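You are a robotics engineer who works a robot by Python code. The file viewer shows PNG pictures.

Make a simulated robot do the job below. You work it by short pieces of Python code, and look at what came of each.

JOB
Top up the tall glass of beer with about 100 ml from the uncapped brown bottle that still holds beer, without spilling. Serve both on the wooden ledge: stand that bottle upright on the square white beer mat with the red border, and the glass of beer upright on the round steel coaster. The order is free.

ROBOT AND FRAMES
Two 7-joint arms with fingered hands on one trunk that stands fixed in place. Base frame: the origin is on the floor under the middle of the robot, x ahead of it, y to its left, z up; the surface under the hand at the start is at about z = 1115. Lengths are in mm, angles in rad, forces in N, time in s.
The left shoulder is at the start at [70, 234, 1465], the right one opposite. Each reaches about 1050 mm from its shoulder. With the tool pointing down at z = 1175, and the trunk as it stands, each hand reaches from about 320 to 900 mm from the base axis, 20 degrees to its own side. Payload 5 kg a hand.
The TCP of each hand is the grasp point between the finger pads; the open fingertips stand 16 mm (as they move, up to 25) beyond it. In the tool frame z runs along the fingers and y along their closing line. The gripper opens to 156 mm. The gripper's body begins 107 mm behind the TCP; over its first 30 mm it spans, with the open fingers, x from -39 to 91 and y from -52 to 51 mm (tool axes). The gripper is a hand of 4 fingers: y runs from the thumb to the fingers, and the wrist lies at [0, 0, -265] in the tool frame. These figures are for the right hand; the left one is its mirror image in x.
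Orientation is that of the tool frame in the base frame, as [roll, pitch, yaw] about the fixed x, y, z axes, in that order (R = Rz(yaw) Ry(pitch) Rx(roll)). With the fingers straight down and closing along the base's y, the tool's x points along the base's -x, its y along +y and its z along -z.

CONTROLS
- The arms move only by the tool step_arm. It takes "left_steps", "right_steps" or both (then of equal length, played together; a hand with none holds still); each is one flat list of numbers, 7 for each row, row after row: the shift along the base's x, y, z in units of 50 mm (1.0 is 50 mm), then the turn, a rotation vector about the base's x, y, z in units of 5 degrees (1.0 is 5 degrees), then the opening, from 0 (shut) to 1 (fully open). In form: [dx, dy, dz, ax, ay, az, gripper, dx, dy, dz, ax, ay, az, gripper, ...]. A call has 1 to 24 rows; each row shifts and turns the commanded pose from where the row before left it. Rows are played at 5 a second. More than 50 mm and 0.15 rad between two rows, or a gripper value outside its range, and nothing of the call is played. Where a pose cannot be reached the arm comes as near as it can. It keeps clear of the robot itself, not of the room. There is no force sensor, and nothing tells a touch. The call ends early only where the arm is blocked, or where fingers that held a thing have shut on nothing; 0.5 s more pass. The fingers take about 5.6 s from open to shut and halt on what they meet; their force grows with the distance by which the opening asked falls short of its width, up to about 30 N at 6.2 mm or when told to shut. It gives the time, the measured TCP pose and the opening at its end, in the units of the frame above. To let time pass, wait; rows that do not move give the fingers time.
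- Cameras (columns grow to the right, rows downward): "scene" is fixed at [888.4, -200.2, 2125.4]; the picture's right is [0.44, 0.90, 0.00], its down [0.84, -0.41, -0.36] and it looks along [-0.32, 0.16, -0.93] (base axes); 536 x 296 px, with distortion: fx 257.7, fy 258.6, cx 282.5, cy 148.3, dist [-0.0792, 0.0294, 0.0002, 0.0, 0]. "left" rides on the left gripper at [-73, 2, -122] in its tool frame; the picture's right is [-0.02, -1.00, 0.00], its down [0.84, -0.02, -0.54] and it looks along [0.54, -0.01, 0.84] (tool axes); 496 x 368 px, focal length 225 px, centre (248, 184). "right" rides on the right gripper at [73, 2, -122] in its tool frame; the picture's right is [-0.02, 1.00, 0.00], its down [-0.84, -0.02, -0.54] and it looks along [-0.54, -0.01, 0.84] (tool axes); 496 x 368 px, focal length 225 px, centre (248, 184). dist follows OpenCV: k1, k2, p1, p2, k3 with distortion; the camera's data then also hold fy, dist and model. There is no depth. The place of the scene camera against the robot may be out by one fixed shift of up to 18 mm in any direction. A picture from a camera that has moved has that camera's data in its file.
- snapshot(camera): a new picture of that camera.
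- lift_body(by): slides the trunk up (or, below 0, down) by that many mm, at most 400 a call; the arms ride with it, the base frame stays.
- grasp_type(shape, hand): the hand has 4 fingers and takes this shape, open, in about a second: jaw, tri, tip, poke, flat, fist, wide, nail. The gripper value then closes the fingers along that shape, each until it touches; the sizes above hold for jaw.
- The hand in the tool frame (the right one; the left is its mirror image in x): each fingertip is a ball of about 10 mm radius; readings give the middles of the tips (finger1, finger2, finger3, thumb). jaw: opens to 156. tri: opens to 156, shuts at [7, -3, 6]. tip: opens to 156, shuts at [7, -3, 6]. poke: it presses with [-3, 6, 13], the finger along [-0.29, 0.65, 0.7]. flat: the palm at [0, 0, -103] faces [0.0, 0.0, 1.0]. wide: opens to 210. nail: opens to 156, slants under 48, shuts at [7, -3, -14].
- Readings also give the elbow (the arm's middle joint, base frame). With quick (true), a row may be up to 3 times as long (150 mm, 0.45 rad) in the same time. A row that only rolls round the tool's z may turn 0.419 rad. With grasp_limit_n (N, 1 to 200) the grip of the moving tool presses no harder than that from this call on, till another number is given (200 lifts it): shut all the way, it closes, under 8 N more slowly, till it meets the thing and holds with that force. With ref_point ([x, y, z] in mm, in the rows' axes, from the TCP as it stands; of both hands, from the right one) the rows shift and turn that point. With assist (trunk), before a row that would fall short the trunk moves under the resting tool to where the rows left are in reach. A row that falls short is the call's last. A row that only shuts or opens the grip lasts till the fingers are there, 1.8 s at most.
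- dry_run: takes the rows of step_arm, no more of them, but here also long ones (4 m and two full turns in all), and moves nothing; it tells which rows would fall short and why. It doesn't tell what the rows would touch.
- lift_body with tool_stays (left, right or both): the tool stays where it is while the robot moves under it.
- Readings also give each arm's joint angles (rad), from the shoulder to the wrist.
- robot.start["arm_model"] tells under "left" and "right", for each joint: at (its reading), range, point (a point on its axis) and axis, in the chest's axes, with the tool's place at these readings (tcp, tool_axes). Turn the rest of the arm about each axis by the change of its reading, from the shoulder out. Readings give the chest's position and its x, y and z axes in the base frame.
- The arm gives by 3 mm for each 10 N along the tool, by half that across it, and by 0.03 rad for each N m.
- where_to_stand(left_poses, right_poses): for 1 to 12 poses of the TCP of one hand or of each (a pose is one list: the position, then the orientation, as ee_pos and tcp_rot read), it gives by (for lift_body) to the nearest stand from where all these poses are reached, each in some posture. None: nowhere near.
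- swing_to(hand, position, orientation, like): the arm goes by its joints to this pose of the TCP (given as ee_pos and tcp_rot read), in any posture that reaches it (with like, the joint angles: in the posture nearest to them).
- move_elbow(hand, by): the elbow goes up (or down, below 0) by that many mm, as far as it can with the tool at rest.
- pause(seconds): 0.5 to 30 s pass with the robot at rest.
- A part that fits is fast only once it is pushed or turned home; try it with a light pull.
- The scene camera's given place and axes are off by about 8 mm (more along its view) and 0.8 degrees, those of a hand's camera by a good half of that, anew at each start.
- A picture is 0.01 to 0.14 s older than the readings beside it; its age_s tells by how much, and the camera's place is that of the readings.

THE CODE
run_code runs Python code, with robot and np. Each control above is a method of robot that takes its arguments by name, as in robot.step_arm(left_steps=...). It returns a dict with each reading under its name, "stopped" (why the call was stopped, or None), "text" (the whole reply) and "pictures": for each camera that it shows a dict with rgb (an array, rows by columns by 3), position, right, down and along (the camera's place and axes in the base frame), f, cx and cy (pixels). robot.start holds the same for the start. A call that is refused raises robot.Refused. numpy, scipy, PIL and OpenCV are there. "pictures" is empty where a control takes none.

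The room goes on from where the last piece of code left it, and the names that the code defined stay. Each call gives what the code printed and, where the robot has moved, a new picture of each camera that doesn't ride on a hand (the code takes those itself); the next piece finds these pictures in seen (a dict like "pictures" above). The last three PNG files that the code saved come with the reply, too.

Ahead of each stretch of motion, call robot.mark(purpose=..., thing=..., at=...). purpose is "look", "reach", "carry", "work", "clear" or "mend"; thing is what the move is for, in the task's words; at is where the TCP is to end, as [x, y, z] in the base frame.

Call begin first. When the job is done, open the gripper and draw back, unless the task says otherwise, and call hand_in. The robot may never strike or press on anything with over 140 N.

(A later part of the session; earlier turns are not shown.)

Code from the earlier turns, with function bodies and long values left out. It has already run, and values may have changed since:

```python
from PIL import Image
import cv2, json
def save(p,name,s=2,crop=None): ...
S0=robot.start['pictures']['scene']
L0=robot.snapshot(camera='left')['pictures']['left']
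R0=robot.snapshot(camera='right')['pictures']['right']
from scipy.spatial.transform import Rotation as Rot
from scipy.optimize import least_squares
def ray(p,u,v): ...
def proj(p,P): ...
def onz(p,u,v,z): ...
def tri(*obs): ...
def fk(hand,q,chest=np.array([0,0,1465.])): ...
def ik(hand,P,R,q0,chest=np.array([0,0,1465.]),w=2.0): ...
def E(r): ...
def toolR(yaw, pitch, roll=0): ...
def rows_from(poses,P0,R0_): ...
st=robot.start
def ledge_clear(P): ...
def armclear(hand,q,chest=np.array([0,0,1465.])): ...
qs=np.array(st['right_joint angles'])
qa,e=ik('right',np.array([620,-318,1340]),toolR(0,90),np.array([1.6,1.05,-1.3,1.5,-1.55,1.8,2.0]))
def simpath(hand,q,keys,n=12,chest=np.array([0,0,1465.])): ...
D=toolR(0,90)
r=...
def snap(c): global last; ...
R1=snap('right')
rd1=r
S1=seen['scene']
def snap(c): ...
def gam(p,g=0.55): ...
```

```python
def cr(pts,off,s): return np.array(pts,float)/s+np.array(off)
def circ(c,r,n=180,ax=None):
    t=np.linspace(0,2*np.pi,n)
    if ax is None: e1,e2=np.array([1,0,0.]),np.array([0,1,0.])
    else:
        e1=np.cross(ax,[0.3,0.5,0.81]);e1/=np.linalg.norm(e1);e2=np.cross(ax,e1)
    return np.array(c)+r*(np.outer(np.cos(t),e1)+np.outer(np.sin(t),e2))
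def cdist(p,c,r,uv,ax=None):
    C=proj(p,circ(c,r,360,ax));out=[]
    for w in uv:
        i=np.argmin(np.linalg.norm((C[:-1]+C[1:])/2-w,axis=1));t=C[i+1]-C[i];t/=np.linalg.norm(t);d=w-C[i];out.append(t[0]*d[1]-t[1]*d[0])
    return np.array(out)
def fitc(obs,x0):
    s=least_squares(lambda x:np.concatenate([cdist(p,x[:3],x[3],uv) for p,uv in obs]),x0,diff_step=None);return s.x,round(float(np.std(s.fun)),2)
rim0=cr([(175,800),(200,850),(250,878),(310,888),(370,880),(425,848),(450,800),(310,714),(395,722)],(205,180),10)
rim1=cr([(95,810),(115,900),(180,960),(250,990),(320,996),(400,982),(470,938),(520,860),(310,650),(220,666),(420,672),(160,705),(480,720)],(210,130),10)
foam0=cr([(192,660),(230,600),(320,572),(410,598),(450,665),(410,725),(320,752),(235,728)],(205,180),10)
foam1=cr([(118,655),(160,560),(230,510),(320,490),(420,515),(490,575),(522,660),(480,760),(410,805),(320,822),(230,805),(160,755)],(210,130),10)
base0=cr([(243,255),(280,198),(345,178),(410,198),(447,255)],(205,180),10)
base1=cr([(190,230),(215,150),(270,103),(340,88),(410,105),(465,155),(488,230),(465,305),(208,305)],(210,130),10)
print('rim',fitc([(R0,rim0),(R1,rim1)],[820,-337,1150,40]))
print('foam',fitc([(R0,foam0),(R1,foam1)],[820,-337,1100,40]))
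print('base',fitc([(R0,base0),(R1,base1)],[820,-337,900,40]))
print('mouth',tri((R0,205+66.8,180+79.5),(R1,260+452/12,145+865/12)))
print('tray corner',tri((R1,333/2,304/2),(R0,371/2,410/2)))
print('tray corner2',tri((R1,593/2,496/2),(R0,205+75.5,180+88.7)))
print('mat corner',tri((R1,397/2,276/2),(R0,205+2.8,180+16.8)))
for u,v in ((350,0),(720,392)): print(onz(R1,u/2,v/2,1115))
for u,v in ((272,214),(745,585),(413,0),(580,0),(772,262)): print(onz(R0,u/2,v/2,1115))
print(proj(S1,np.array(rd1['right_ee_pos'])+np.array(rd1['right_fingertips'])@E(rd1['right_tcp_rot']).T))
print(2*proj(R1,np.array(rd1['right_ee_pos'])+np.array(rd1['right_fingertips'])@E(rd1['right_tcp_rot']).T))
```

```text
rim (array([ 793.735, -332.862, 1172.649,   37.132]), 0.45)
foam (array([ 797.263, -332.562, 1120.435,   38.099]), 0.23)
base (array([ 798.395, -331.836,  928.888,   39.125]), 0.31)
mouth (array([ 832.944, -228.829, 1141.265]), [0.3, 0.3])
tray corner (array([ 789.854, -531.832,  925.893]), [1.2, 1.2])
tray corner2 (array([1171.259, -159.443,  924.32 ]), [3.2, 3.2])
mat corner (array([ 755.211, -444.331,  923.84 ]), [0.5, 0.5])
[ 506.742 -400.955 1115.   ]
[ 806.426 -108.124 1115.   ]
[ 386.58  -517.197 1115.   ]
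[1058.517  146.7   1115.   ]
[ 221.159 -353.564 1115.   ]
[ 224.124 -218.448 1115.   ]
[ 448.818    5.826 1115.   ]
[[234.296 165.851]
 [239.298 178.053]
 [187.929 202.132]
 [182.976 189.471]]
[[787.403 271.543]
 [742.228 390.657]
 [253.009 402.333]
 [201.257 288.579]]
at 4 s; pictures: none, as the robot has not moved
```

```python
from scipy.interpolate import CubicSpline, PchipInterpolator
from scipy.spatial.transform import Slerp
cmd={'right':[np.array([620,-318,1340.]),D.copy(),1.0],'left':[np.array(st['left_ee_pos']),E(st['left_tcp_rot']),1.0]}
def ease(n):
    t=np.arange(1,n+1)/n;return 0.5-0.5*np.cos(np.pi*t)
def line(hand,P,R=None,g=None,n=8,frm=None):
    P0,Ra,g0=frm or cmd[hand];R=Ra if R is None else R;g=g0 if g is None else g
    rv=Rot.from_matrix(R@Ra.T).as_rotvec()
    return [(P0+(np.array(P,float)-P0)*s,Rot.from_rotvec(rv*s).as_matrix()@Ra,g0+(g-g0)*s) for s in ease(n)]
def show(r,hand):
    print('t',r['t'],'stopped',r['stopped'],'pos',r[hand+'_ee_pos'],'rot',r[hand+'_tcp_rot'],'w',r[hand+'_gripper_width'],'\n tips',r[hand+'_fingertips'],'\n q',r[hand+'_joint angles'],'elb',r[hand+'_elbow'],'chest',r['chest position'])
    print(' err',np.array(r[hand+'_ee_pos'])-cmd[hand][0],np.degrees(Rot.from_matrix(E(r[hand+'_tcp_rot'])@cmd[hand][1].T).as_rotvec()))
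def play(hand,poses,dry=False,**kw):
    global rd
    rows=rows_from(poses,cmd[hand][0],cmd[hand][1]);a=np.array(rows).reshape(-1,7)
    if dry:
        print('max step',np.linalg.norm(a[:,:3],axis=1).max()*50,np.radians(np.linalg.norm(a[:,3:6],axis=1).max()*5))
        print(robot.dry_run(**{hand+'_steps':rows})['text']);return
    rd=robot.step_arm(**{hand+'_steps':rows},**kw)
    cmd[hand]=[np.array(poses[-1][0],float),poses[-1][1],poses[-1][2]];show(rd,hand);return rd
RG=toolR(35,90)
ps=line('right',[800,-333,1225],RG,125/156,9)
play('right',ps,dry=True)
rd2=play('right',ps)
R2=snap('right');save(R2,'r.png')
```

```text
max step 37.18261244833476 0.10607563541316067
every row is in reach
right fingertips at the last pose, as now bent (base frame): [[732.0, -274.0, 1219.0], [768.0, -249.0, 1219.0], [868.0, -392.0, 1219.0], [832.0, -417.0, 1219.0]]
t 6.2 stopped None pos [799.2, -333.2, 1224.1] rot [3.14, -0.003, -2.528] w 121.9 
 tips [[21.2, 71.5, 5.1], [-22.1, 72.5, 6.2], [-22.5, -71.9, 6.3], [22.2, -72.2, 6.0]] 
 q [1.536, 0.574, -1.372, 0.653, -1.733, 1.66, 1.026] elb [381.8, -397.3, 1459.9] chest [-0.3, -0.7, 1462.5]
 err [-0.8 -0.2 -0.9] [-0.024  0.193  0.156]
at 6 s; pictures: scene, r.png
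```

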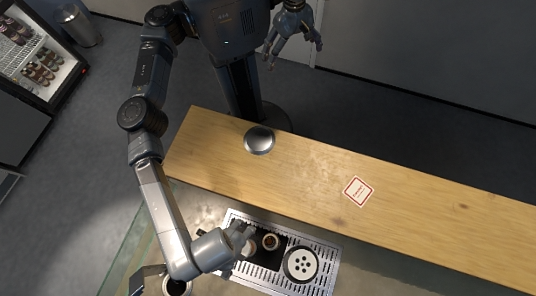

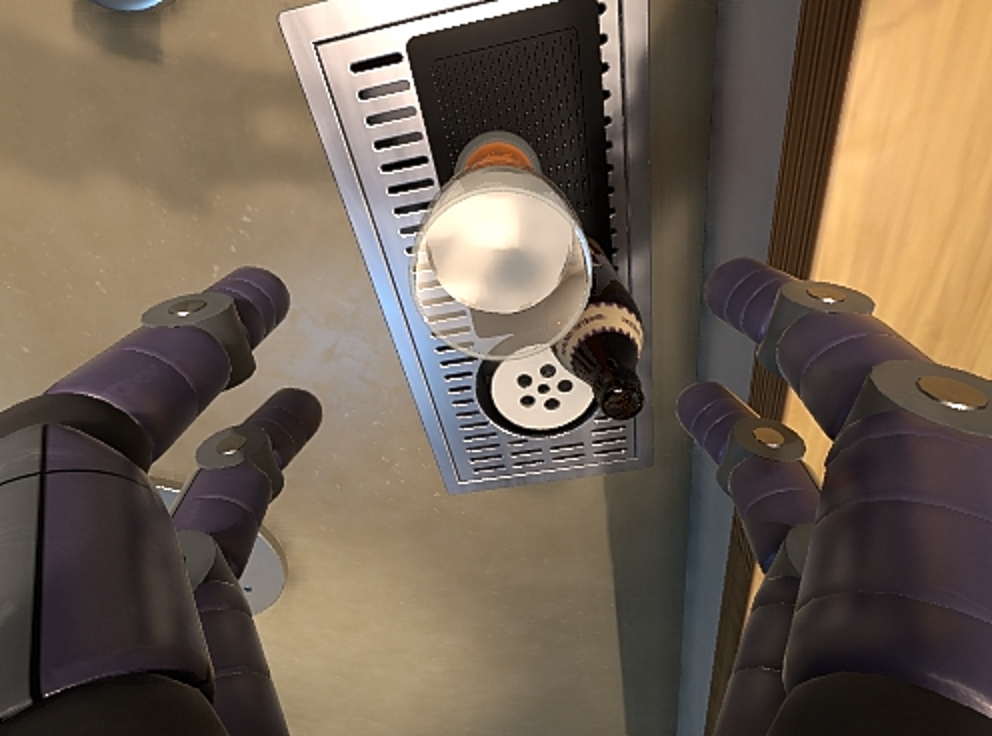

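```python
S2=seen['scene']
save(gam(R2,.8),'a.png',8,(195,55,335,185))
save(gam(R2,.6),'b.png',8,(210,140,340,255))
save(gam(R2,.5),'c.png',4,(90,120,410,240))
print(4*(proj(R2,np.array(rd2['right_ee_pos'])+np.array(rd2['right_fingertips'])@E(rd2['right_tcp_rot']).T)-[90,120]))
```

```text
[[1109.747   70.849]
 [1047.562  301.913]
 [ 234.588  317.854]
 [ 154.309   82.761]]
at 6 s; pictures: a.png, b.png, c.png
```

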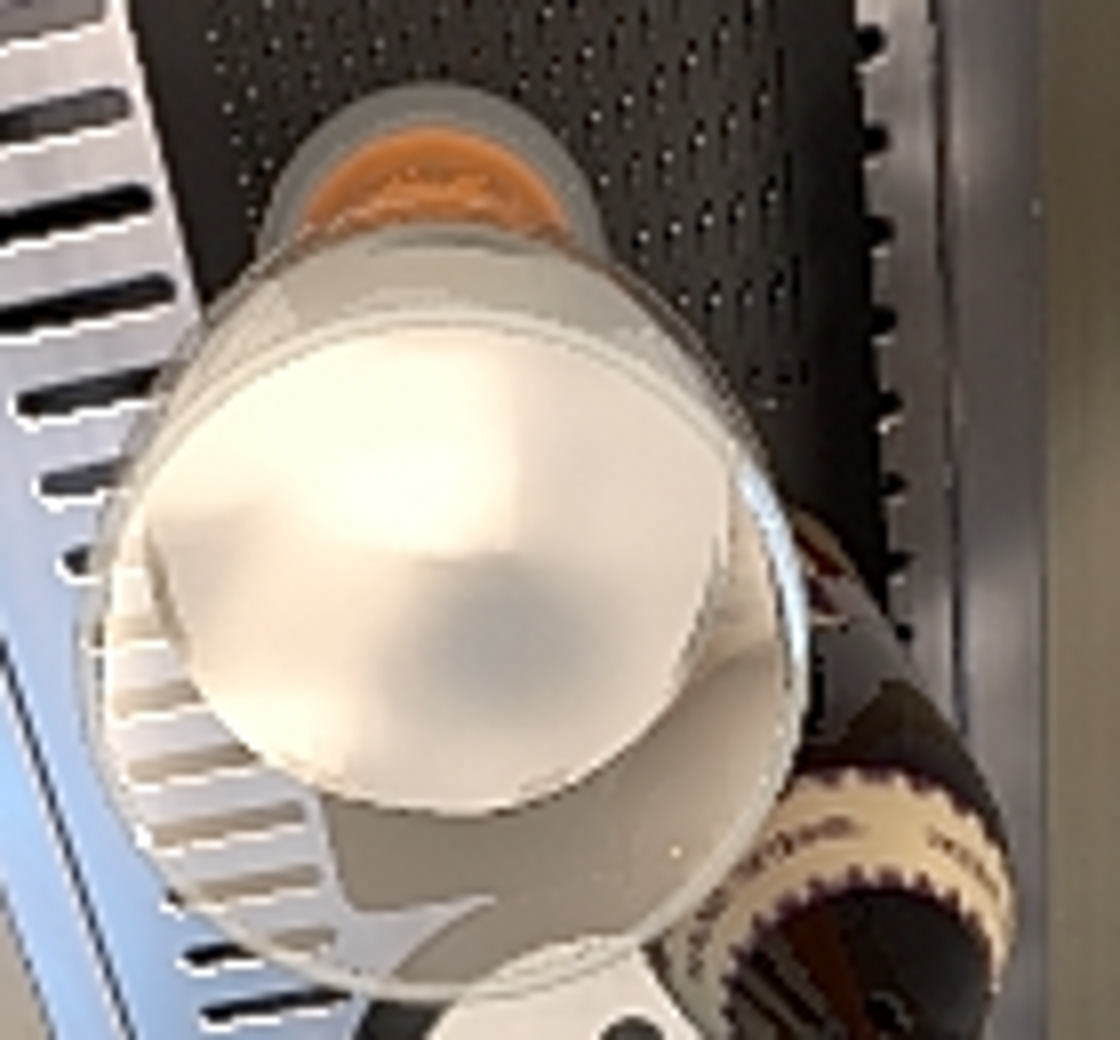

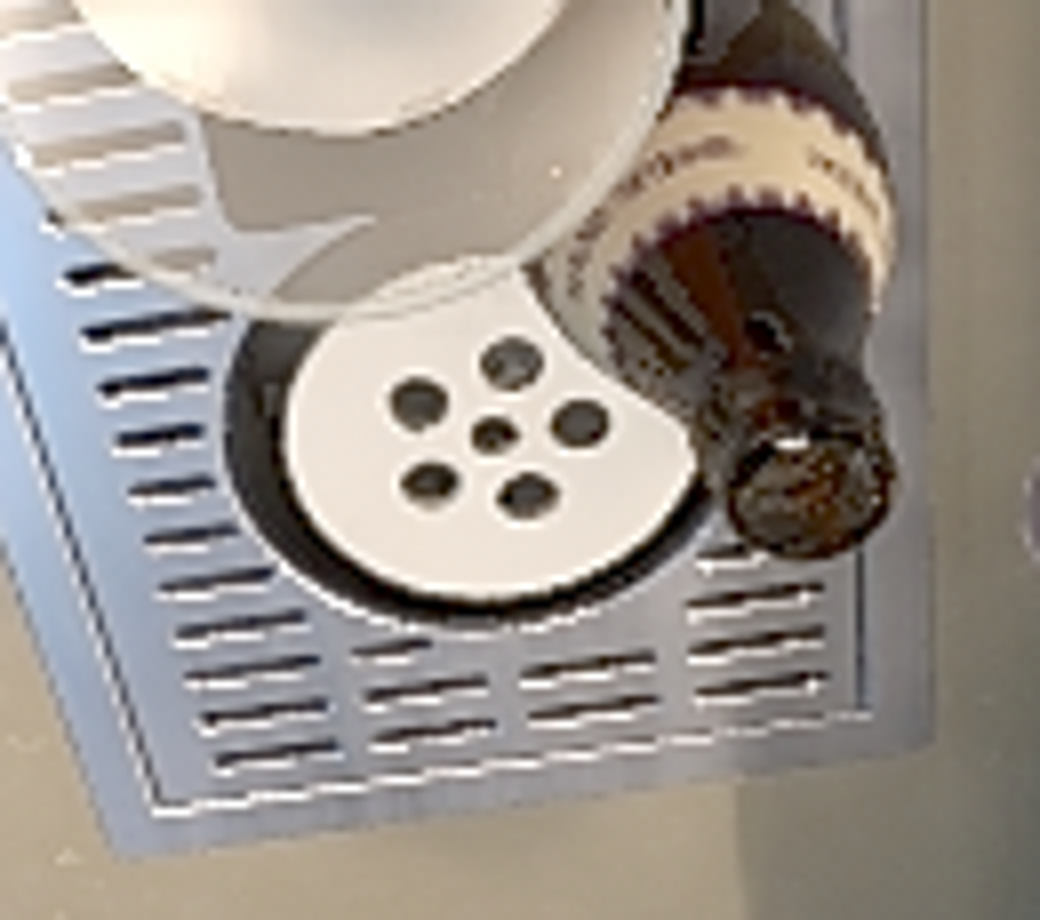

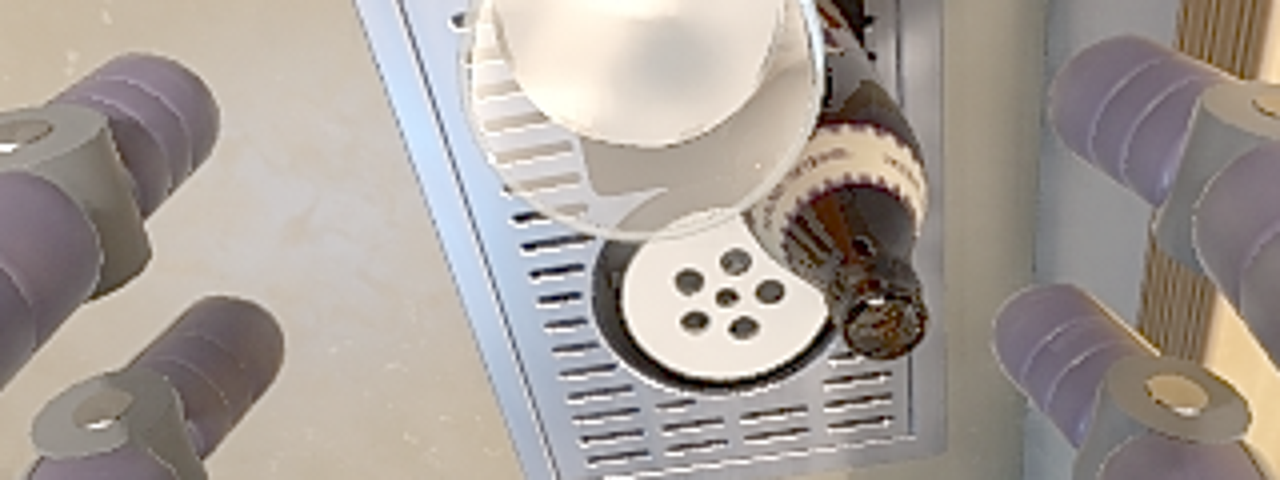

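```python
save(gam(R1,.8),'a.png',5,(160,60,370,255))
save(gam(S0,.8),'b.png',8,(198,200,350,296))
save(gam(R0,.8),'c.png',8,(180,168,320,275))
```

```text
at 6 s; pictures: a.png, b.png, c.png
```

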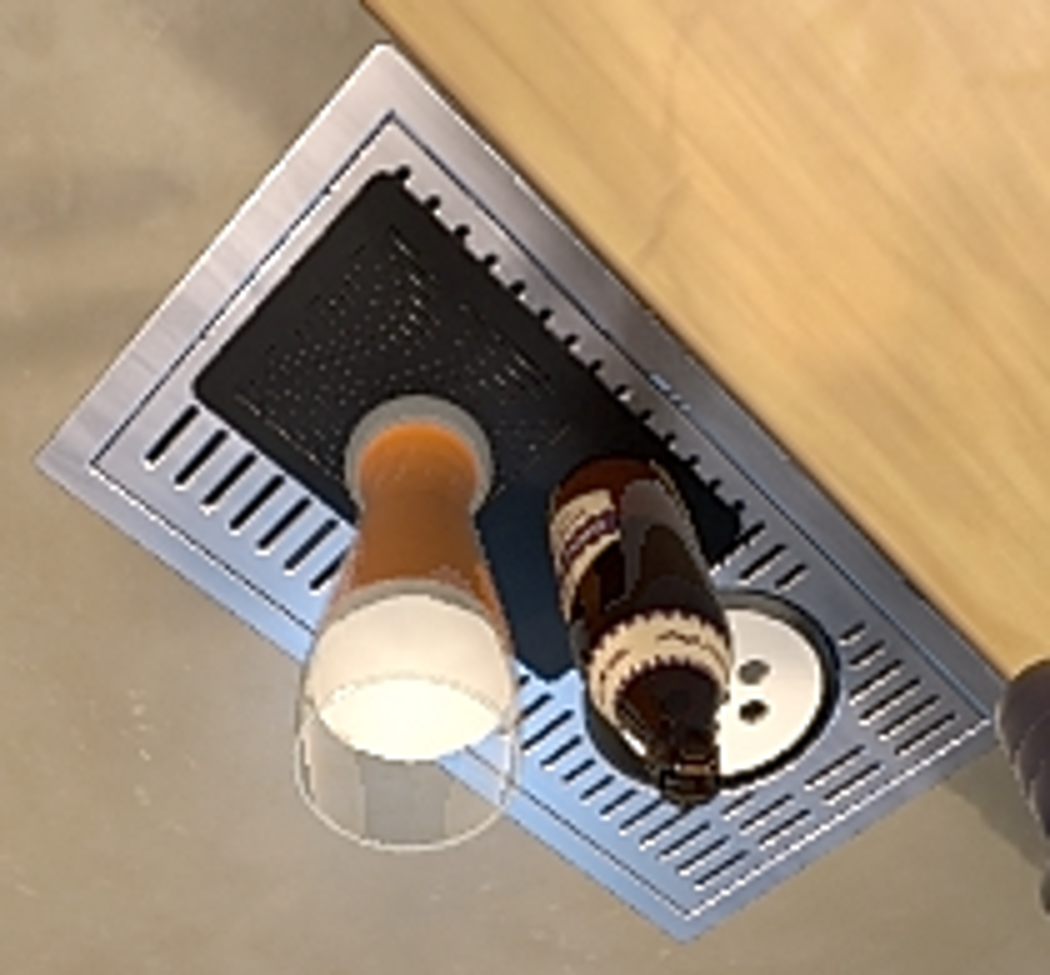

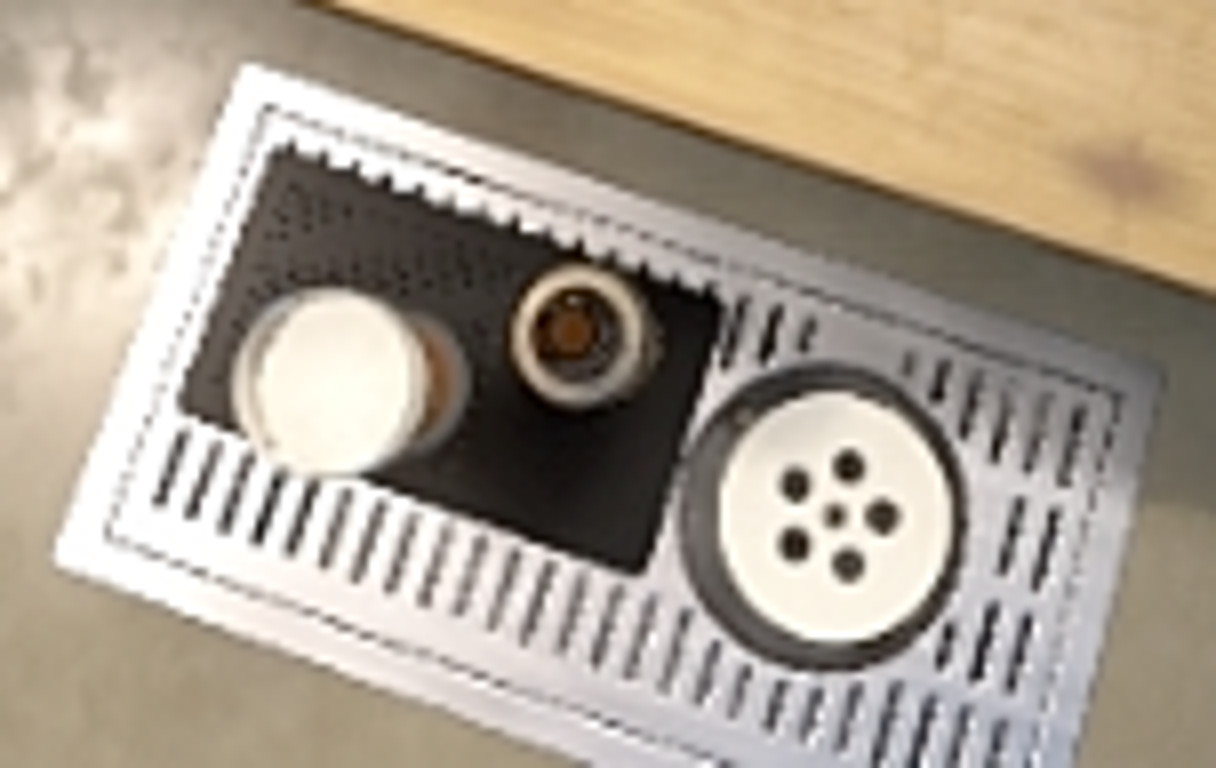

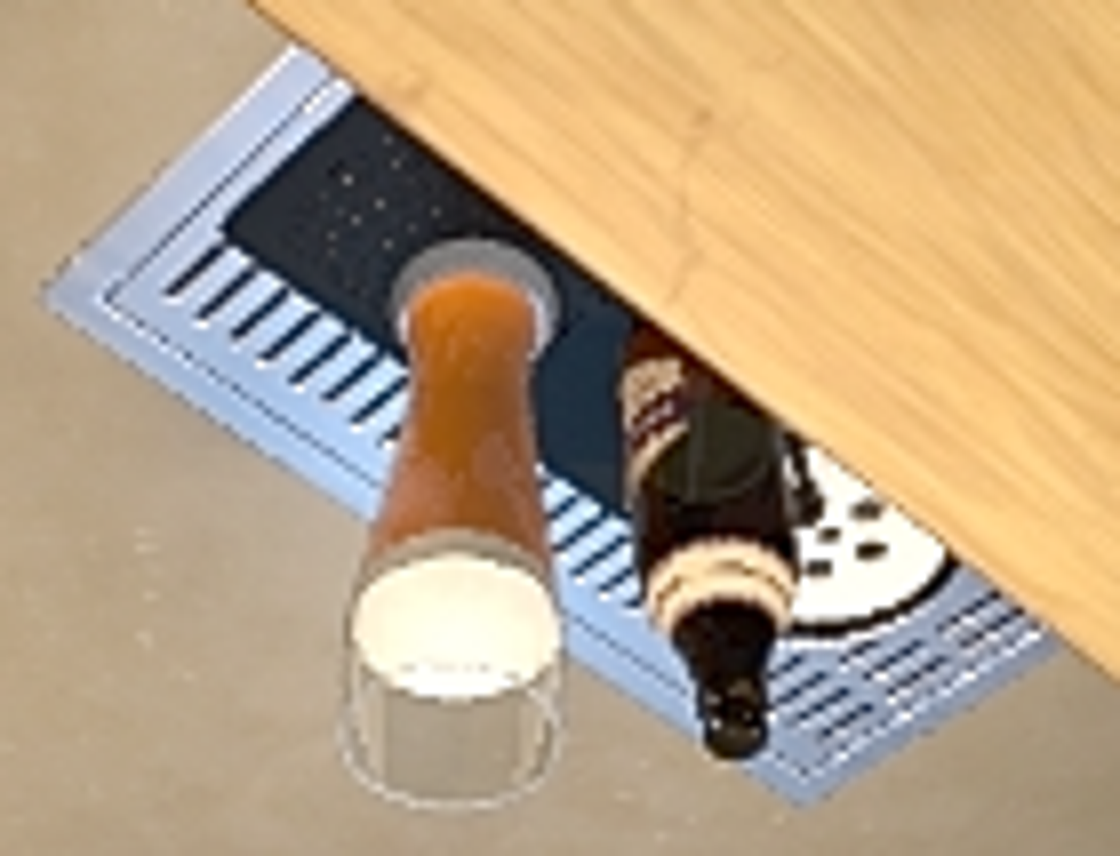

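```python
def adj(p,x):
    q=dict(p);M=np.stack([p['right'],p['down'],p['along']],1).astype(float)
    q['position']=np.array(p['position'])+M@x[:3];M=M@Rot.from_rotvec(x[3:6]/1000).as_matrix()
    q['right'],q['down'],q['along']=M.T;return q
def tips(rd,h): return np.array(rd[h+'_ee_pos'])+np.array(rd[h+'_fingertips'])@E(rd[h+'_tcp_rot']).T
PICS={'S':(S0,'scene'),'R0':(R0,'right'),'R1':(R1,'right'),'R2':(R2,'right'),'L0':(L0,'left')}
a1=lambda u,v:('R1',u/5+160,v/5+60);a0=lambda u,v:('R0',u/8+180,v/8+168);aS=lambda u,v:('S',u/8+198,v/8+200);a2=lambda u,v:('R2',u/8+210,v/8+140)
PTS={'A':[a1(88,466),aS(105,540),a0(104,299),('R2',313/2,43/2)],
'B':[a1(392,114),aS(263,103)],'C':[a1(688,917),a0(808,777),a2(158,810)],'D':[a1(988,719),aS(1121,394),a2(864,712)],
'ht':[aS(848,465),a2(580,423),a1(753,673),a0(866,511)],'hr':[aS(882,516),a2(527,494),a1(752,711),a0(871,549)],
'hb':[aS(848,565),a2(430,482),a0(818,568)],'hc':[aS(834,515),a2(493,435),a0(827,534)],
'knot':[aS(1122,170),('R0',703/2,529/2)],'lc':[('S',473/3,516/3),('R0',272/2,214/2)],
'mouth':[('R0',205+66.8,180+79.5),('R1',260+452/12,145+865/12),a2(810,495),aS(569,329)]}
KN=[('R2',P,cr(uv,(90,120),4),2.5) for P,uv in zip(tips(rd2,'right'),[(1113,97),(1043,333),(232,346),(155,117)])]
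KN+=[('S',tips(rd1,'right')[0],np.array([234,171.3]),1.2),('S',tips(rd1,'right')[1],np.array([239.8,184]),1.2)]
print(3*proj(S0,tips(st,'right')),3*proj(S0,tips(st,'left')))
rim2=cr([(88,650),(110,540),(190,410),(300,338),(430,314),(560,332),(680,400),(765,505),(800,640),(775,790),(690,905),(570,972),(430,996),(300,970),(190,900),(115,780)],(195,55),8)
foam2=cr([(147,520),(175,630),(240,730),(350,797),(460,813),(570,785),(670,690),(722,560),(726,490),(430,243),(300,275),(560,270)],(195,55),8)
base2=cr([(258,240),(290,160),(350,103),(430,82),(510,100),(575,160),(606,240)],(195,55),8)
coR=cr([(182,510),(215,380),(330,262),(480,213),(620,255),(692,400),(650,545),(520,655),(360,690),(230,635)],(300,90),10)
coRo=cr([(108,510),(150,350),(290,200),(490,130),(670,185),(748,360),(700,540),(540,688),(350,733),(180,670)],(300,90),10)
coS=cr([(168,250),(195,325),(280,361),(370,330),(420,240)],(230,115),10)
coSo=cr([(133,260),(175,360),(290,402),(405,355),(455,250),(415,145),(300,103),(185,148)],(230,115),10)
coL=cr([(330,20),(240,200),(217,380),(270,545),(400,630),(500,640),(680,580),(830,420),(900,180),(885,20)],(315,0),10)
coLo=cr([(225,10),(140,200),(120,400),(185,600),(320,700),(450,720),(660,660),(850,480),(955,230),(965,30)],(315,0),10)
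CIR={'rim':('glass',[('R0',rim0),('R1',rim1),('R2',rim2)],1165,38),'foam':('glass',[('R0',foam0),('R1',foam1),('R2',foam2)],1115,39),'base':('glass',[('R0',base0),('R1',base1),('R2',base2)],920,39),
'ctop':('coaster',[('R0',coR),('S',coS),('L0',coL)],1122,52),'cbot':('coaster',[('R0',coRo),('S',coSo),('L0',coLo)],1115,62)}
AX={'glass':[800,-333],'coaster':[455,-92]}
ZP={'knot':(1115,3),'lc':(1115,3)}
def rays(p,uv):
    uv=np.array(uv,float)
    if 'dist' in p:
        K=np.array([[p['f'],0,p['cx']],[0,p['fy'],p['cy']],[0,0,1]]);xy=cv2.undistortPoints(uv[:,None],K,np.array(p['dist'],float))[:,0]
    else: xy=(uv-[p['cx'],p['cy']])/p['f']
    return np.outer(xy[:,0],p['right'])+np.outer(xy[:,1],p['down'])+p['along']
def cres(p,c,r,uv):
    d=rays(p,uv);X=p['position']+d*((c[2]-p['position'][2])/d[:,2])[:,None]-c
    n=X/np.linalg.norm(X,axis=1)[:,None];Q=c+r*n;t=np.cross([0,0,1],n)
    a=proj(p,Q);tt=proj(p,Q+.1*t)-a;tt/=np.linalg.norm(tt,axis=1)[:,None];e=uv-a
    return tt[:,0]*e[:,1]-tt[:,1]*e[:,0]
def BA():
    V={}
    for c in ('scene','right','left'): V['m_'+c]=np.zeros(6)
    for k,(p,c) in PICS.items():
        if c!='scene': V['n_'+k]=np.zeros(6)
    for k,o in PTS.items(): V['p_'+k]=tri(*[(PICS[n][0],u,v) for n,u,v in o])[0]
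    for k,a in AX.items(): V['a_'+k]=np.array(a,float)
    for k,c in CIR.items(): V['c_'+k]=np.array(c[2:4],float)
    ks=list(V);ix=np.cumsum([0]+[len(V[k]) for k in ks])
    un=lambda x:{k:x[ix[i]:ix[i+1]] for i,k in enumerate(ks)}
    def cams(v): return {k:adj(p,v['m_'+c]+v.get('n_'+k,0)) for k,(p,c) in PICS.items()}
    def f(x):
        v=un(x);C=cams(v);r=[v['m_scene']/[10,10,14,10,10,10],v['m_right']/[3,3,4,6,6,6],v['m_left']/[3,3,4,6,6,6]]
        r+=[v[k]/[.5,.5,.5,1.5,1.5,1.5] for k in ks if k[:2]=='n_']
        for k,o in PTS.items():
            for n,u,w in o: r.append((proj(C[n],v['p_'+k])[0]-[u,w])/.5)
        for n,P,uv,s in KN: r.append((proj(C[n],P)[0]-uv)/s)
        for k,(z,s) in ZP.items(): r.append([(v['p_'+k][2]-z)/s])
        for k,c in CIR.items():
            for n,uv in c[1]: r.append(cres(C[n],np.r_[v['a_'+c[0]],v['c_'+k][0]],v['c_'+k][1],uv)/.6)
        return np.concatenate(r)
    s=least_squares(f,np.concatenate([V[k] for k in ks]),loss='soft_l1',f_scale=2)
    v=un(s.x);sd=un(np.sqrt(np.diag(np.linalg.inv(s.jac.T@s.jac))))
    print('rms',s.fun.std(),'max',abs(s.fun).max())
    for k in ks: print(k,v[k].round(1),sd[k].round(1))
    return v,cams(v)
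V,C=BA()
print(3*proj(C['S'],tips(st,'right')),3*proj(C['S'],tips(st,'left')))
```

```text
[[606.565 228.408]
 [619.703 260.368]
 [460.053 327.232]
 [447.431 293.538]] [[953.852 146.465]
 [935.389 119.719]
 [797.75  173.401]
 [814.832 201.03 ]]
rms 0.5575008760311104 max 2.380712931027892
m_scene [-3.8 -6.9 26.3  5.8  1.5 17.3] [5.1 4.9 4.  4.6 4.8 3.4]
m_right [-0.  -3.5 -0.   7.  -0.5 -2.8] [1.  1.  1.4 2.  2.  2.9]
m_left [-2.1  1.7  0.8  1.  -4.  -1. ] [2.4 2.3 2.7 4.9 5.4 5.5]
n_R0 [-0.1  0.  -0.   0.5 -1.4 -0.2] [0.5 0.5 0.5 1.2 1.3 1.4]
n_R1 [ 0.2  0.   0.1 -0.2  0.3 -0.4] [0.5 0.4 0.5 1.1 1.2 1.4]
n_R2 [-0.  -0.1 -0.1  0.1  1.   0.4] [0.5 0.5 0.5 1.2 1.4 1.4]
n_L0 [-0.1  0.   0.   0.1 -0.2 -0.1] [0.5 0.5 0.5 1.5 1.5 1.5]
p_A [ 796.  -510.7  905.9] [1.6 1.7 3.7]
p_B [ 624.3 -338.5  916.6] [1.6 1.5 8.1]
p_C [1154.2 -155.6  903.4] [7.2 3.1 7.1]
p_D [983.   14.8 902.9] [2.5 2.7 3.9]
p_ht [ 945.1 -135.8  901.6] [2.2 1.8 3.7]
p_hr [ 976.5 -131.3  898.5] [2.4 1.9 3.7]
p_hb [ 989.3 -159.1  899. ] [2.5 1.9 4. ]
p_hc [ 963.7 -154.5  900.1] [2.3 1.9 3.9]
p_knot [ 879.2   28.4 1115.8] [2.3 1.9 2.2]
p_lc [ 380.5 -518.4 1114. ] [1.6 2.  2.5]
p_mouth [ 824.6 -229.6 1139.5] [1.2 1.2 1.9]
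a_glass [ 796.7 -332.8] [0.9 0.8]
a_coaster [447.1 -90.9] [1.2 1.3]
c_rim [1159.8   38.7] [1.6 0.3]
c_foam [1110.2   38. ] [1.7 0.3]
c_base [915.   39.5] [2.8 0.5]
c_ctop [1126.4   52.8] [2.3 0.3]
c_cbot [1120.    66.7] [2.3 0.4]
[[597.647 236.894]
 [611.649 269.641]
 [447.452 341.577]
 [434.066 306.92 ]] [[954.015 146.727]
 [934.436 119.65 ]
 [793.945 177.013]
 [812.069 205.103]]
at 6 s; pictures: none, as the robot has not moved
```

```python
robot.mark(purpose='reach',thing='tall glass of beer',at=[797,-333,1119])
play('right',line('right',[797.2,-332.7,1119],RG,98/156,7))
R3=snap('right');rd3=rd;save(R3,'r.png')
def overlay(p,curves,name,s=3,crop=None,g=.7):
    crop=crop or (0,0,p['rgb'].shape[1],p['rgb'].shape[0])
    a=gam(p,g)[crop[1]:crop[3],crop[0]:crop[2]];a=cv2.resize(a,None,fx=s,fy=s,interpolation=cv2.INTER_CUBIC)
    for c in curves:
        for u,v in (proj(p,c)-crop[:2])*s:
            if abs(u)<5000 and abs(v)<5000: cv2.circle(a,(int(u),int(v)),1,(0,255,0),-1)
    Image.fromarray(a).save(name)
overlay(adj(R3,V['m_right']),[circ([796.7,-332.8,1159.8],38.7,90),circ([796.7,-332.8,1110.2],38,60),circ([796.7,-332.8,915],39.5,40)],'r.png',2)
```

```text
t 8.0 stopped None pos [798.1, -332.6, 1120.0] rot [-3.141, -0.003, -2.528] w 96.1 
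 tips [[21.6, 57.0, 6.9], [-22.1, 57.1, 6.8], [-21.8, -56.5, 6.7], [21.8, -57.7, 5.8]] 
 q [1.396, 0.569, -1.384, 0.644, -1.735, 1.511, 1.026] elb [378.4, -393.0, 1418.6] chest [-0.3, -0.6, 1462.5]
 err [0.9 0.1 1. ] [-0.127  0.121  0.156]
at 8 s; pictures: scene, r.png
```

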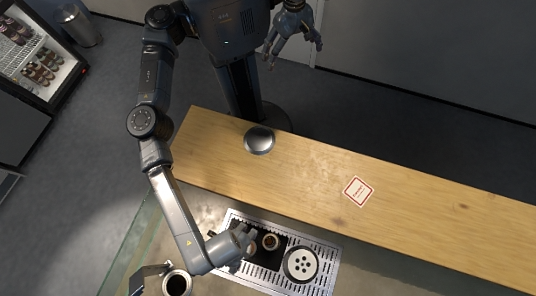

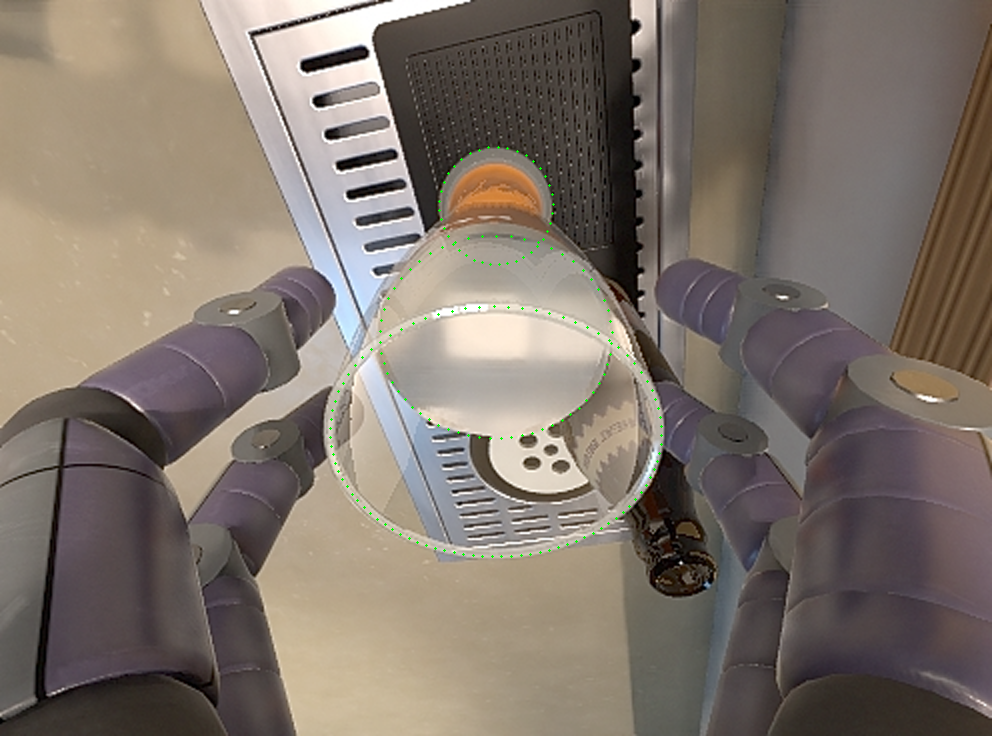

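```python
P,R,_=cmd['right']
play('right',[(P,R,0.0)],grasp_limit_n=28)
R4=snap('right');rd4=rd
overlay(adj(R4,V['m_right']),[circ([796.7,-332.8,1159.8],38.7,90),circ([796.7,-332.8,1110.2],38,60),circ([796.7,-332.8,915],39.5,40)],'r.png',2)
save(gam(R3,.5),'b.png',10,(305,240,375,310))
```

```text
t 10.7 stopped None pos [797.8, -332.6, 1118.1] rot [3.141, -0.004, -2.531] w 64.5 
 tips [[21.6, 40.1, 5.4], [-22.0, 40.5, 6.0], [-22.1, -41.7, 6.2], [23.0, -41.3, 5.7]] 
 q [1.395, 0.574, -1.384, 0.654, -1.735, 1.51, 1.031] elb [381.0, -395.4, 1414.2] chest [1.5, -0.8, 1463.8]
 err [ 0.6  0.1 -0.9] [-0.104  0.207 -0.016]
at 11 s; pictures: scene, r.png, b.png
```

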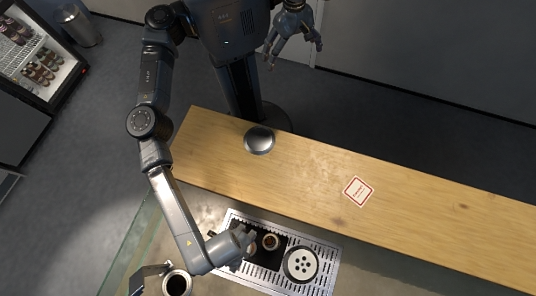

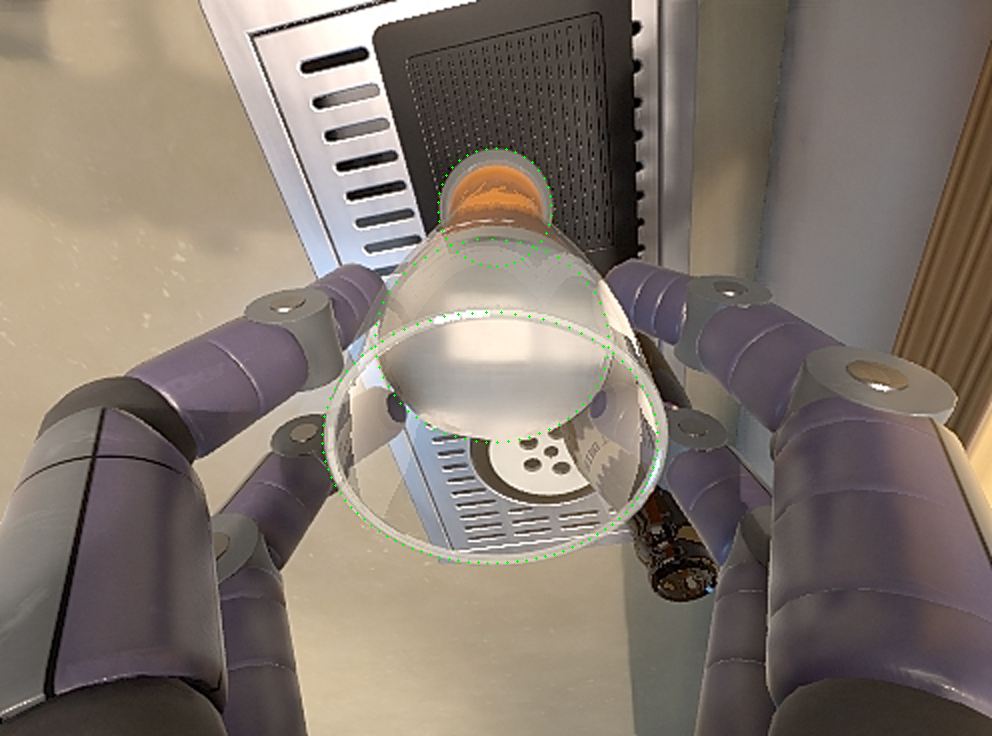

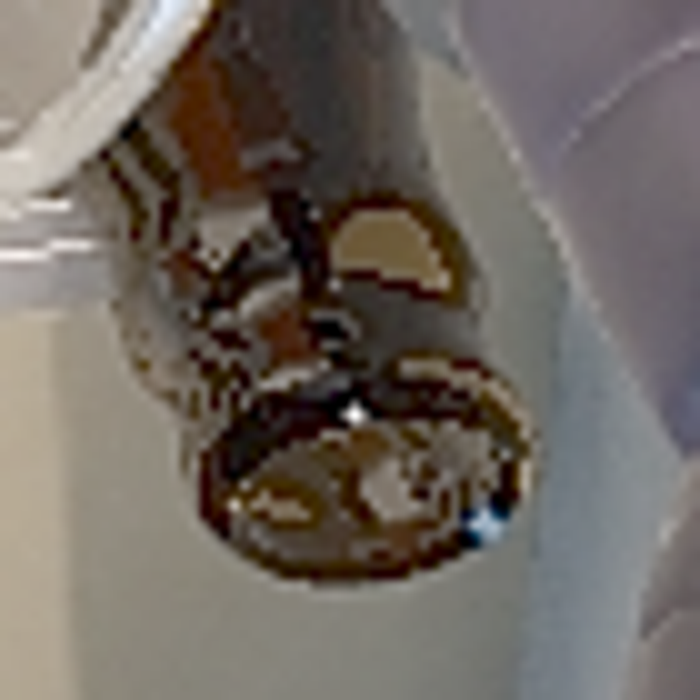

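```python
robot.mark(purpose='carry',thing='tall glass of beer to the round steel coaster',at=[447,-91,1330])
def Tm(rd,h='right'): return np.array(rd[h+'_ee_pos']),E(rd[h+'_tcp_rot'])
Pg,Rg_=Tm(rd4)
gl_tool=[(c-Pg)@Rg_ for c in [circ([796.7,-332.8,1159.8],38.7,90),circ([796.7,-332.8,1110.2],38,60),circ([796.7,-332.8,915],39.5,40)]]
play('right',line('right',[796,-333,1165],RG,0,5))
R5=snap('right');rd5=rd;P,R=Tm(rd)
overlay(adj(R5,V['m_right']),[c@R.T+P for c in gl_tool],'r.png',2)
```

```text
t 12.5 stopped None pos [795.7, -333.1, 1166.0] rot [-3.141, -0.002, -2.528] w 64.2 
 tips [[21.6, 40.1, 5.4], [-22.0, 40.5, 6.0], [-22.1, -41.7, 6.2], [23.0, -41.3, 5.7]] 
 q [1.452, 0.597, -1.377, 0.696, -1.733, 1.58, 1.047] elb [378.8, -404.2, 1432.6] chest [1.9, -0.9, 1463.9]
 err [-0.3 -0.1  1. ] [-0.094  0.074  0.156]
at 13 s; pictures: scene, r.png
```

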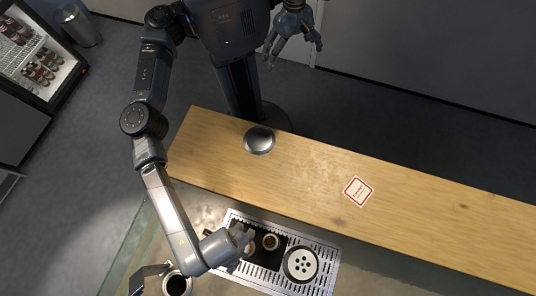

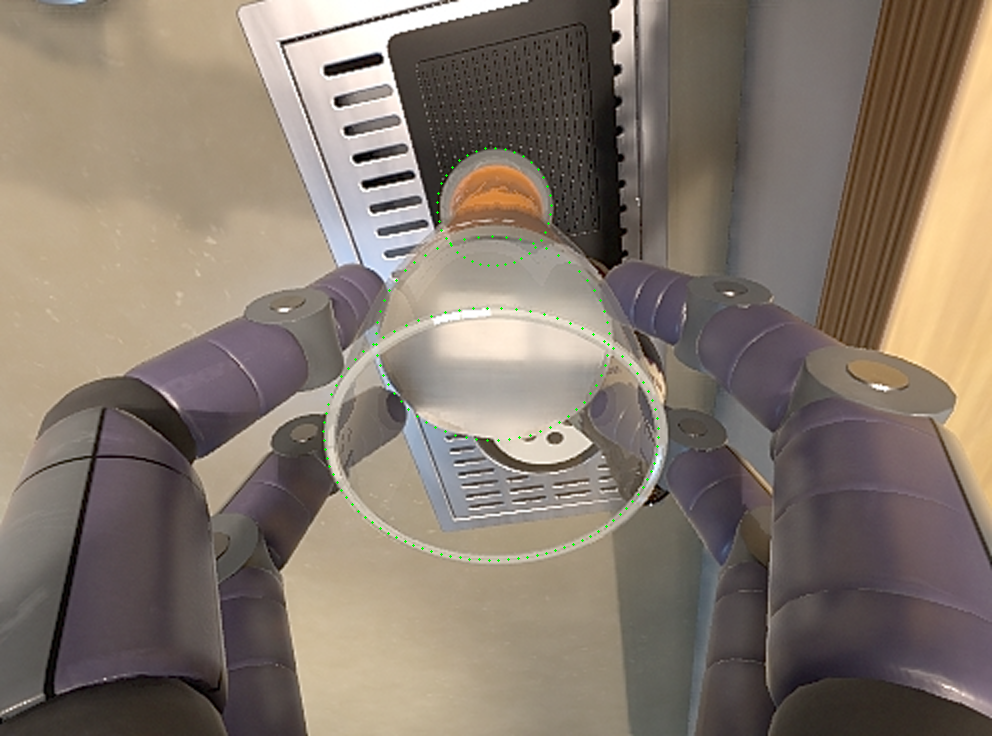

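```python
def prof(n,ramp=.3):
    t=(np.arange(n*20)+.5)/(n*20);v=np.minimum(1,np.minimum(t,1-t)/ramp);v=.5-.5*np.cos(np.pi*v);s=np.cumsum(v);return (s/s[-1])[19::20]
def spline(hand,keys,n,ramp=.3,frm=None):
    P0,Ra,g0=frm or cmd[hand];Ps=np.array([P0]+[k[0] for k in keys],float);Rs=[Ra]+[k[1] for k in keys];gs=[g0]+[k[2] for k in keys]
    rv=np.array([Rot.from_matrix(R@Ra.T).as_rotvec() for R in Rs])
    d=np.r_[0,np.cumsum(np.hypot(np.linalg.norm(np.diff(Ps,axis=0),axis=1),300*np.linalg.norm(np.diff(rv,axis=0),axis=1)))];d/=d[-1]
    f=PchipInterpolator(d,np.c_[Ps,rv,gs]);o=f(prof(n,ramp))
    return [(x[:3],Rot.from_rotvec(x[3:6]).as_matrix()@Ra,float(np.clip(x[6],0,1))) for x in o]
ps=spline('right',[([785,-329,1290],RG,0),([745,-302,1362],RG,0),([650,-234,1382],RG,0),([500,-128,1372],RG,0),([447.5,-91,1356],RG,0)],24,.25)
for p in ps: print(p[0].round(), round(ledge_clear(p[0]-[0,0,210])))
play('right',ps,dry=True)
```

```text
[ 796. -333. 1166.] 131
[ 796. -333. 1171.] 131
[ 796. -333. 1184.] 131
[ 795. -333. 1205.] 130
[ 793. -332. 1233.] 128
[ 789. -331. 1264.] 125
[ 784. -329. 1293.] 120
[ 773. -322. 1325.] 107
[ 756. -310. 1353.] 91
[ 736. -296. 1366.] 75
[ 712. -279. 1374.] 59
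[ 684. -259. 1379.] 54
[ 657. -239. 1382.] 57
[ 630. -220. 1382.] 57
[ 604. -201. 1381.] 56
[ 577. -183. 1379.] 54
[ 551. -164. 1377.] 52
[ 525. -145. 1375.] 50
[ 499. -127. 1372.] 47
[ 477. -112. 1367.] 42
[ 461. -101. 1361.] 36
[ 452.  -94. 1358.] 33
[ 448.  -91. 1356.] 31
[ 447.  -91. 1356.] 31
max step 34.85992682298295 0.0
every row is in reach
right fingertips at the last pose, as now bent (base frame): [[406.0, -71.0, 1350.0], [442.0, -45.0, 1350.0], [489.0, -113.0, 1350.0], [452.0, -138.0, 1350.0]]
at 13 s; pictures: scene
```

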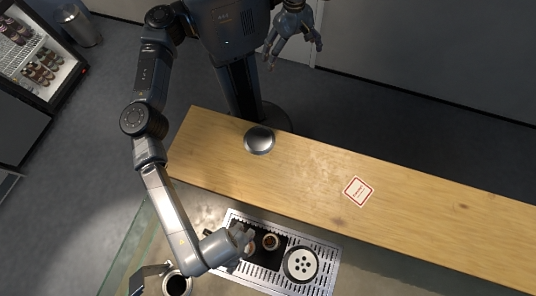

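```python
play('right',ps)
R6=snap('right');L6=snap('left');rd6=rd;P,R=Tm(rd)
cs=[c@R.T+P for c in gl_tool]+[circ([447.1,-90.9,1126.4],52.8,60),circ([447.1,-90.9,1120],66.7,60)]
overlay(adj(R6,V['m_right']),cs,'r.png',4,(140,30,360,300))
overlay(adj(L6,V['m_left']),cs,'l.png',5,(280,0,496,180))
```

```text
t 17.8 stopped None pos [447.1, -91.6, 1357.5] rot [3.141, -0.003, -2.53] w 64.2 
 tips [[21.6, 40.1, 5.4], [-22.0, 40.5, 6.0], [-22.4, -40.6, 5.2], [23.0, -41.3, 5.7]] 
 q [1.742, 0.862, -1.382, 1.986, -1.333, 1.815, 2.124] elb [316.8, -478.7, 1514.3] chest [1.3, -0.5, 1464.2]
 err [-0.4 -0.6  1.5] [-0.071  0.16   0.042]
at 18 s; pictures: scene, r.png, l.png
```

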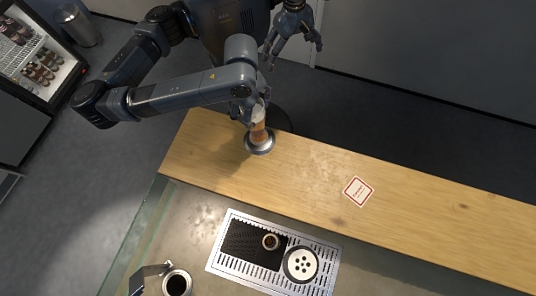

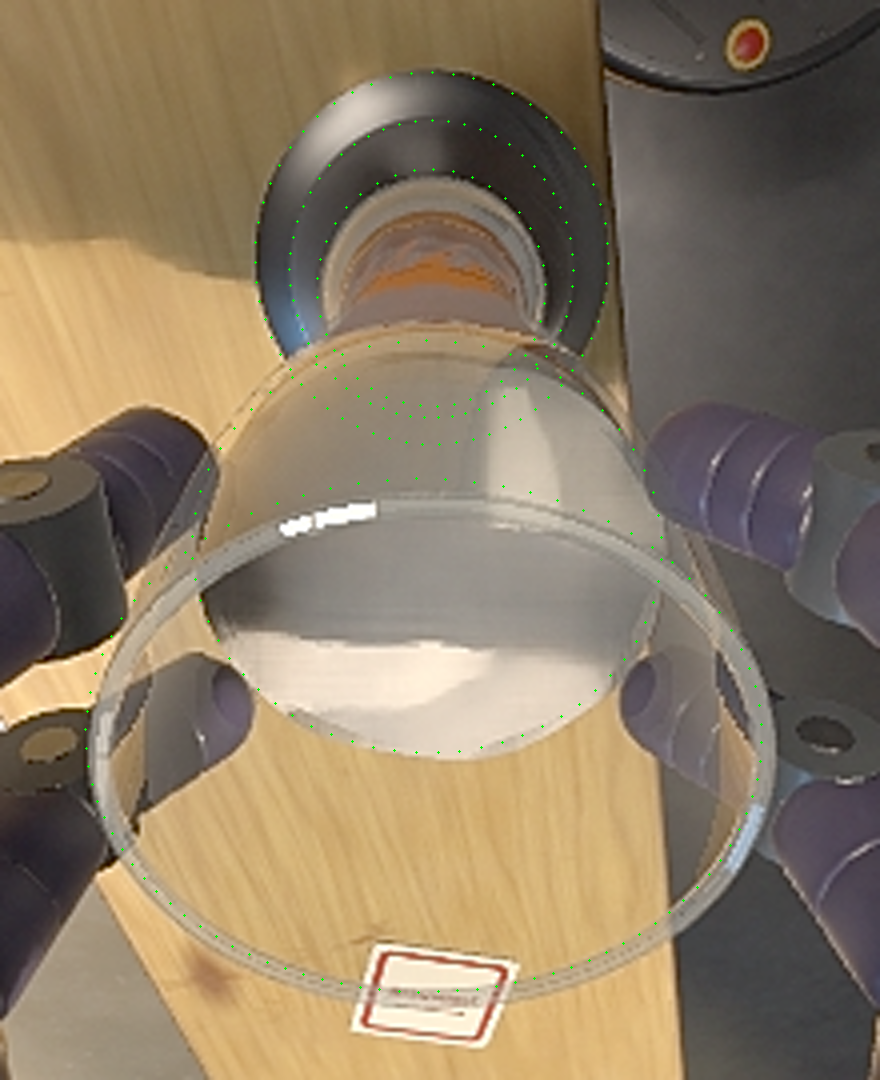

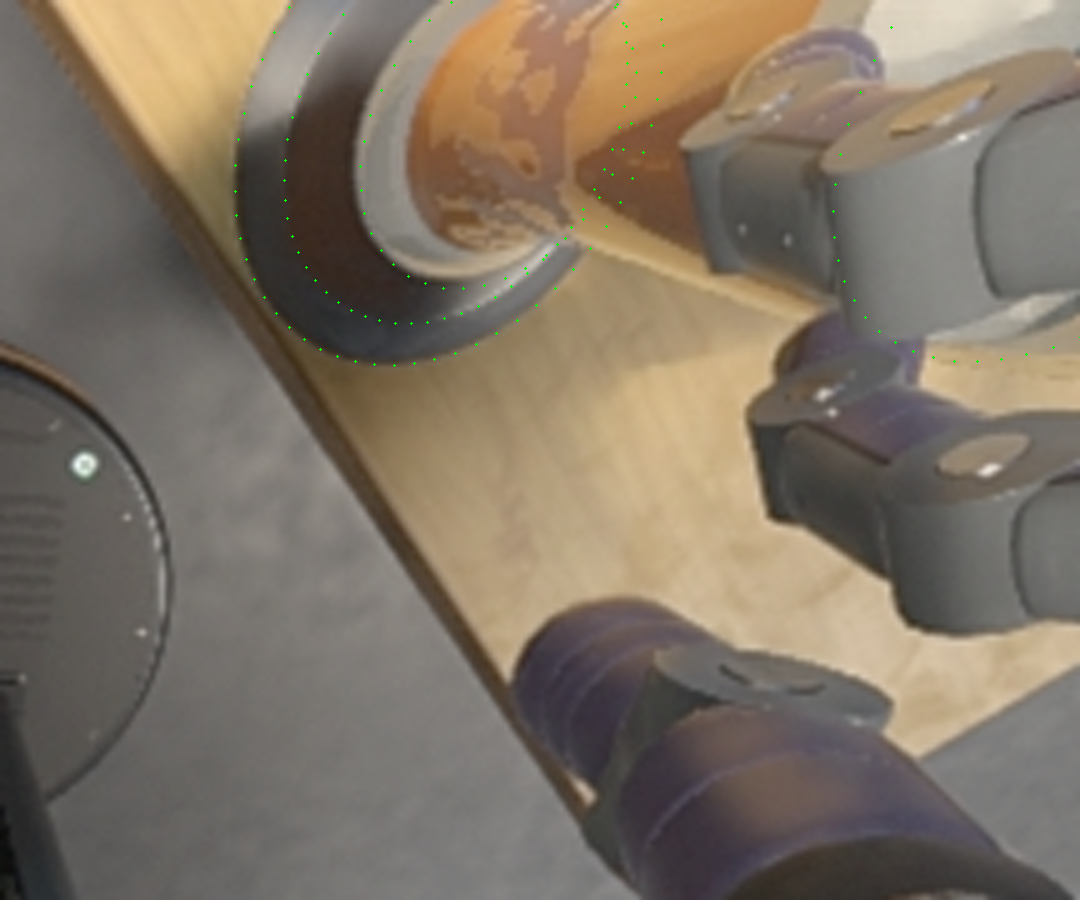

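```python
play('right',line('right',[446.8,-91.3,1330],RG,0,7))
R7=snap('right');L7=snap('left');rd7=rd;P,R=Tm(rd)
cs=[c@R.T+P for c in gl_tool]+[circ([447.1,-90.9,1126.4],52.8,60),circ([447.1,-90.9,1120],66.7,60)]
overlay(adj(R7,V['m_right']),cs,'r.png',4,(140,30,360,300))
overlay(adj(L7,V['m_left']),cs,'l.png',8,(310,0,440,100))
```

```text
t 19.7 stopped None pos [446.0, -90.8, 1333.0] rot [3.141, -0.003, -2.53] w 64.1 
 tips [[21.6, 40.1, 5.4], [-22.0, 40.5, 6.0], [-22.4, -40.6, 5.2], [23.0, -41.3, 5.7]] 
 q [1.709, 0.876, -1.401, 2.014, -1.368, 1.782, 2.126] elb [318.2, -482.7, 1504.7] chest [0.6, 0.6, 1462.8]
 err [-0.8  0.5  3. ] [-0.071  0.16   0.042]
at 20 s; pictures: scene, r.png, l.png
```

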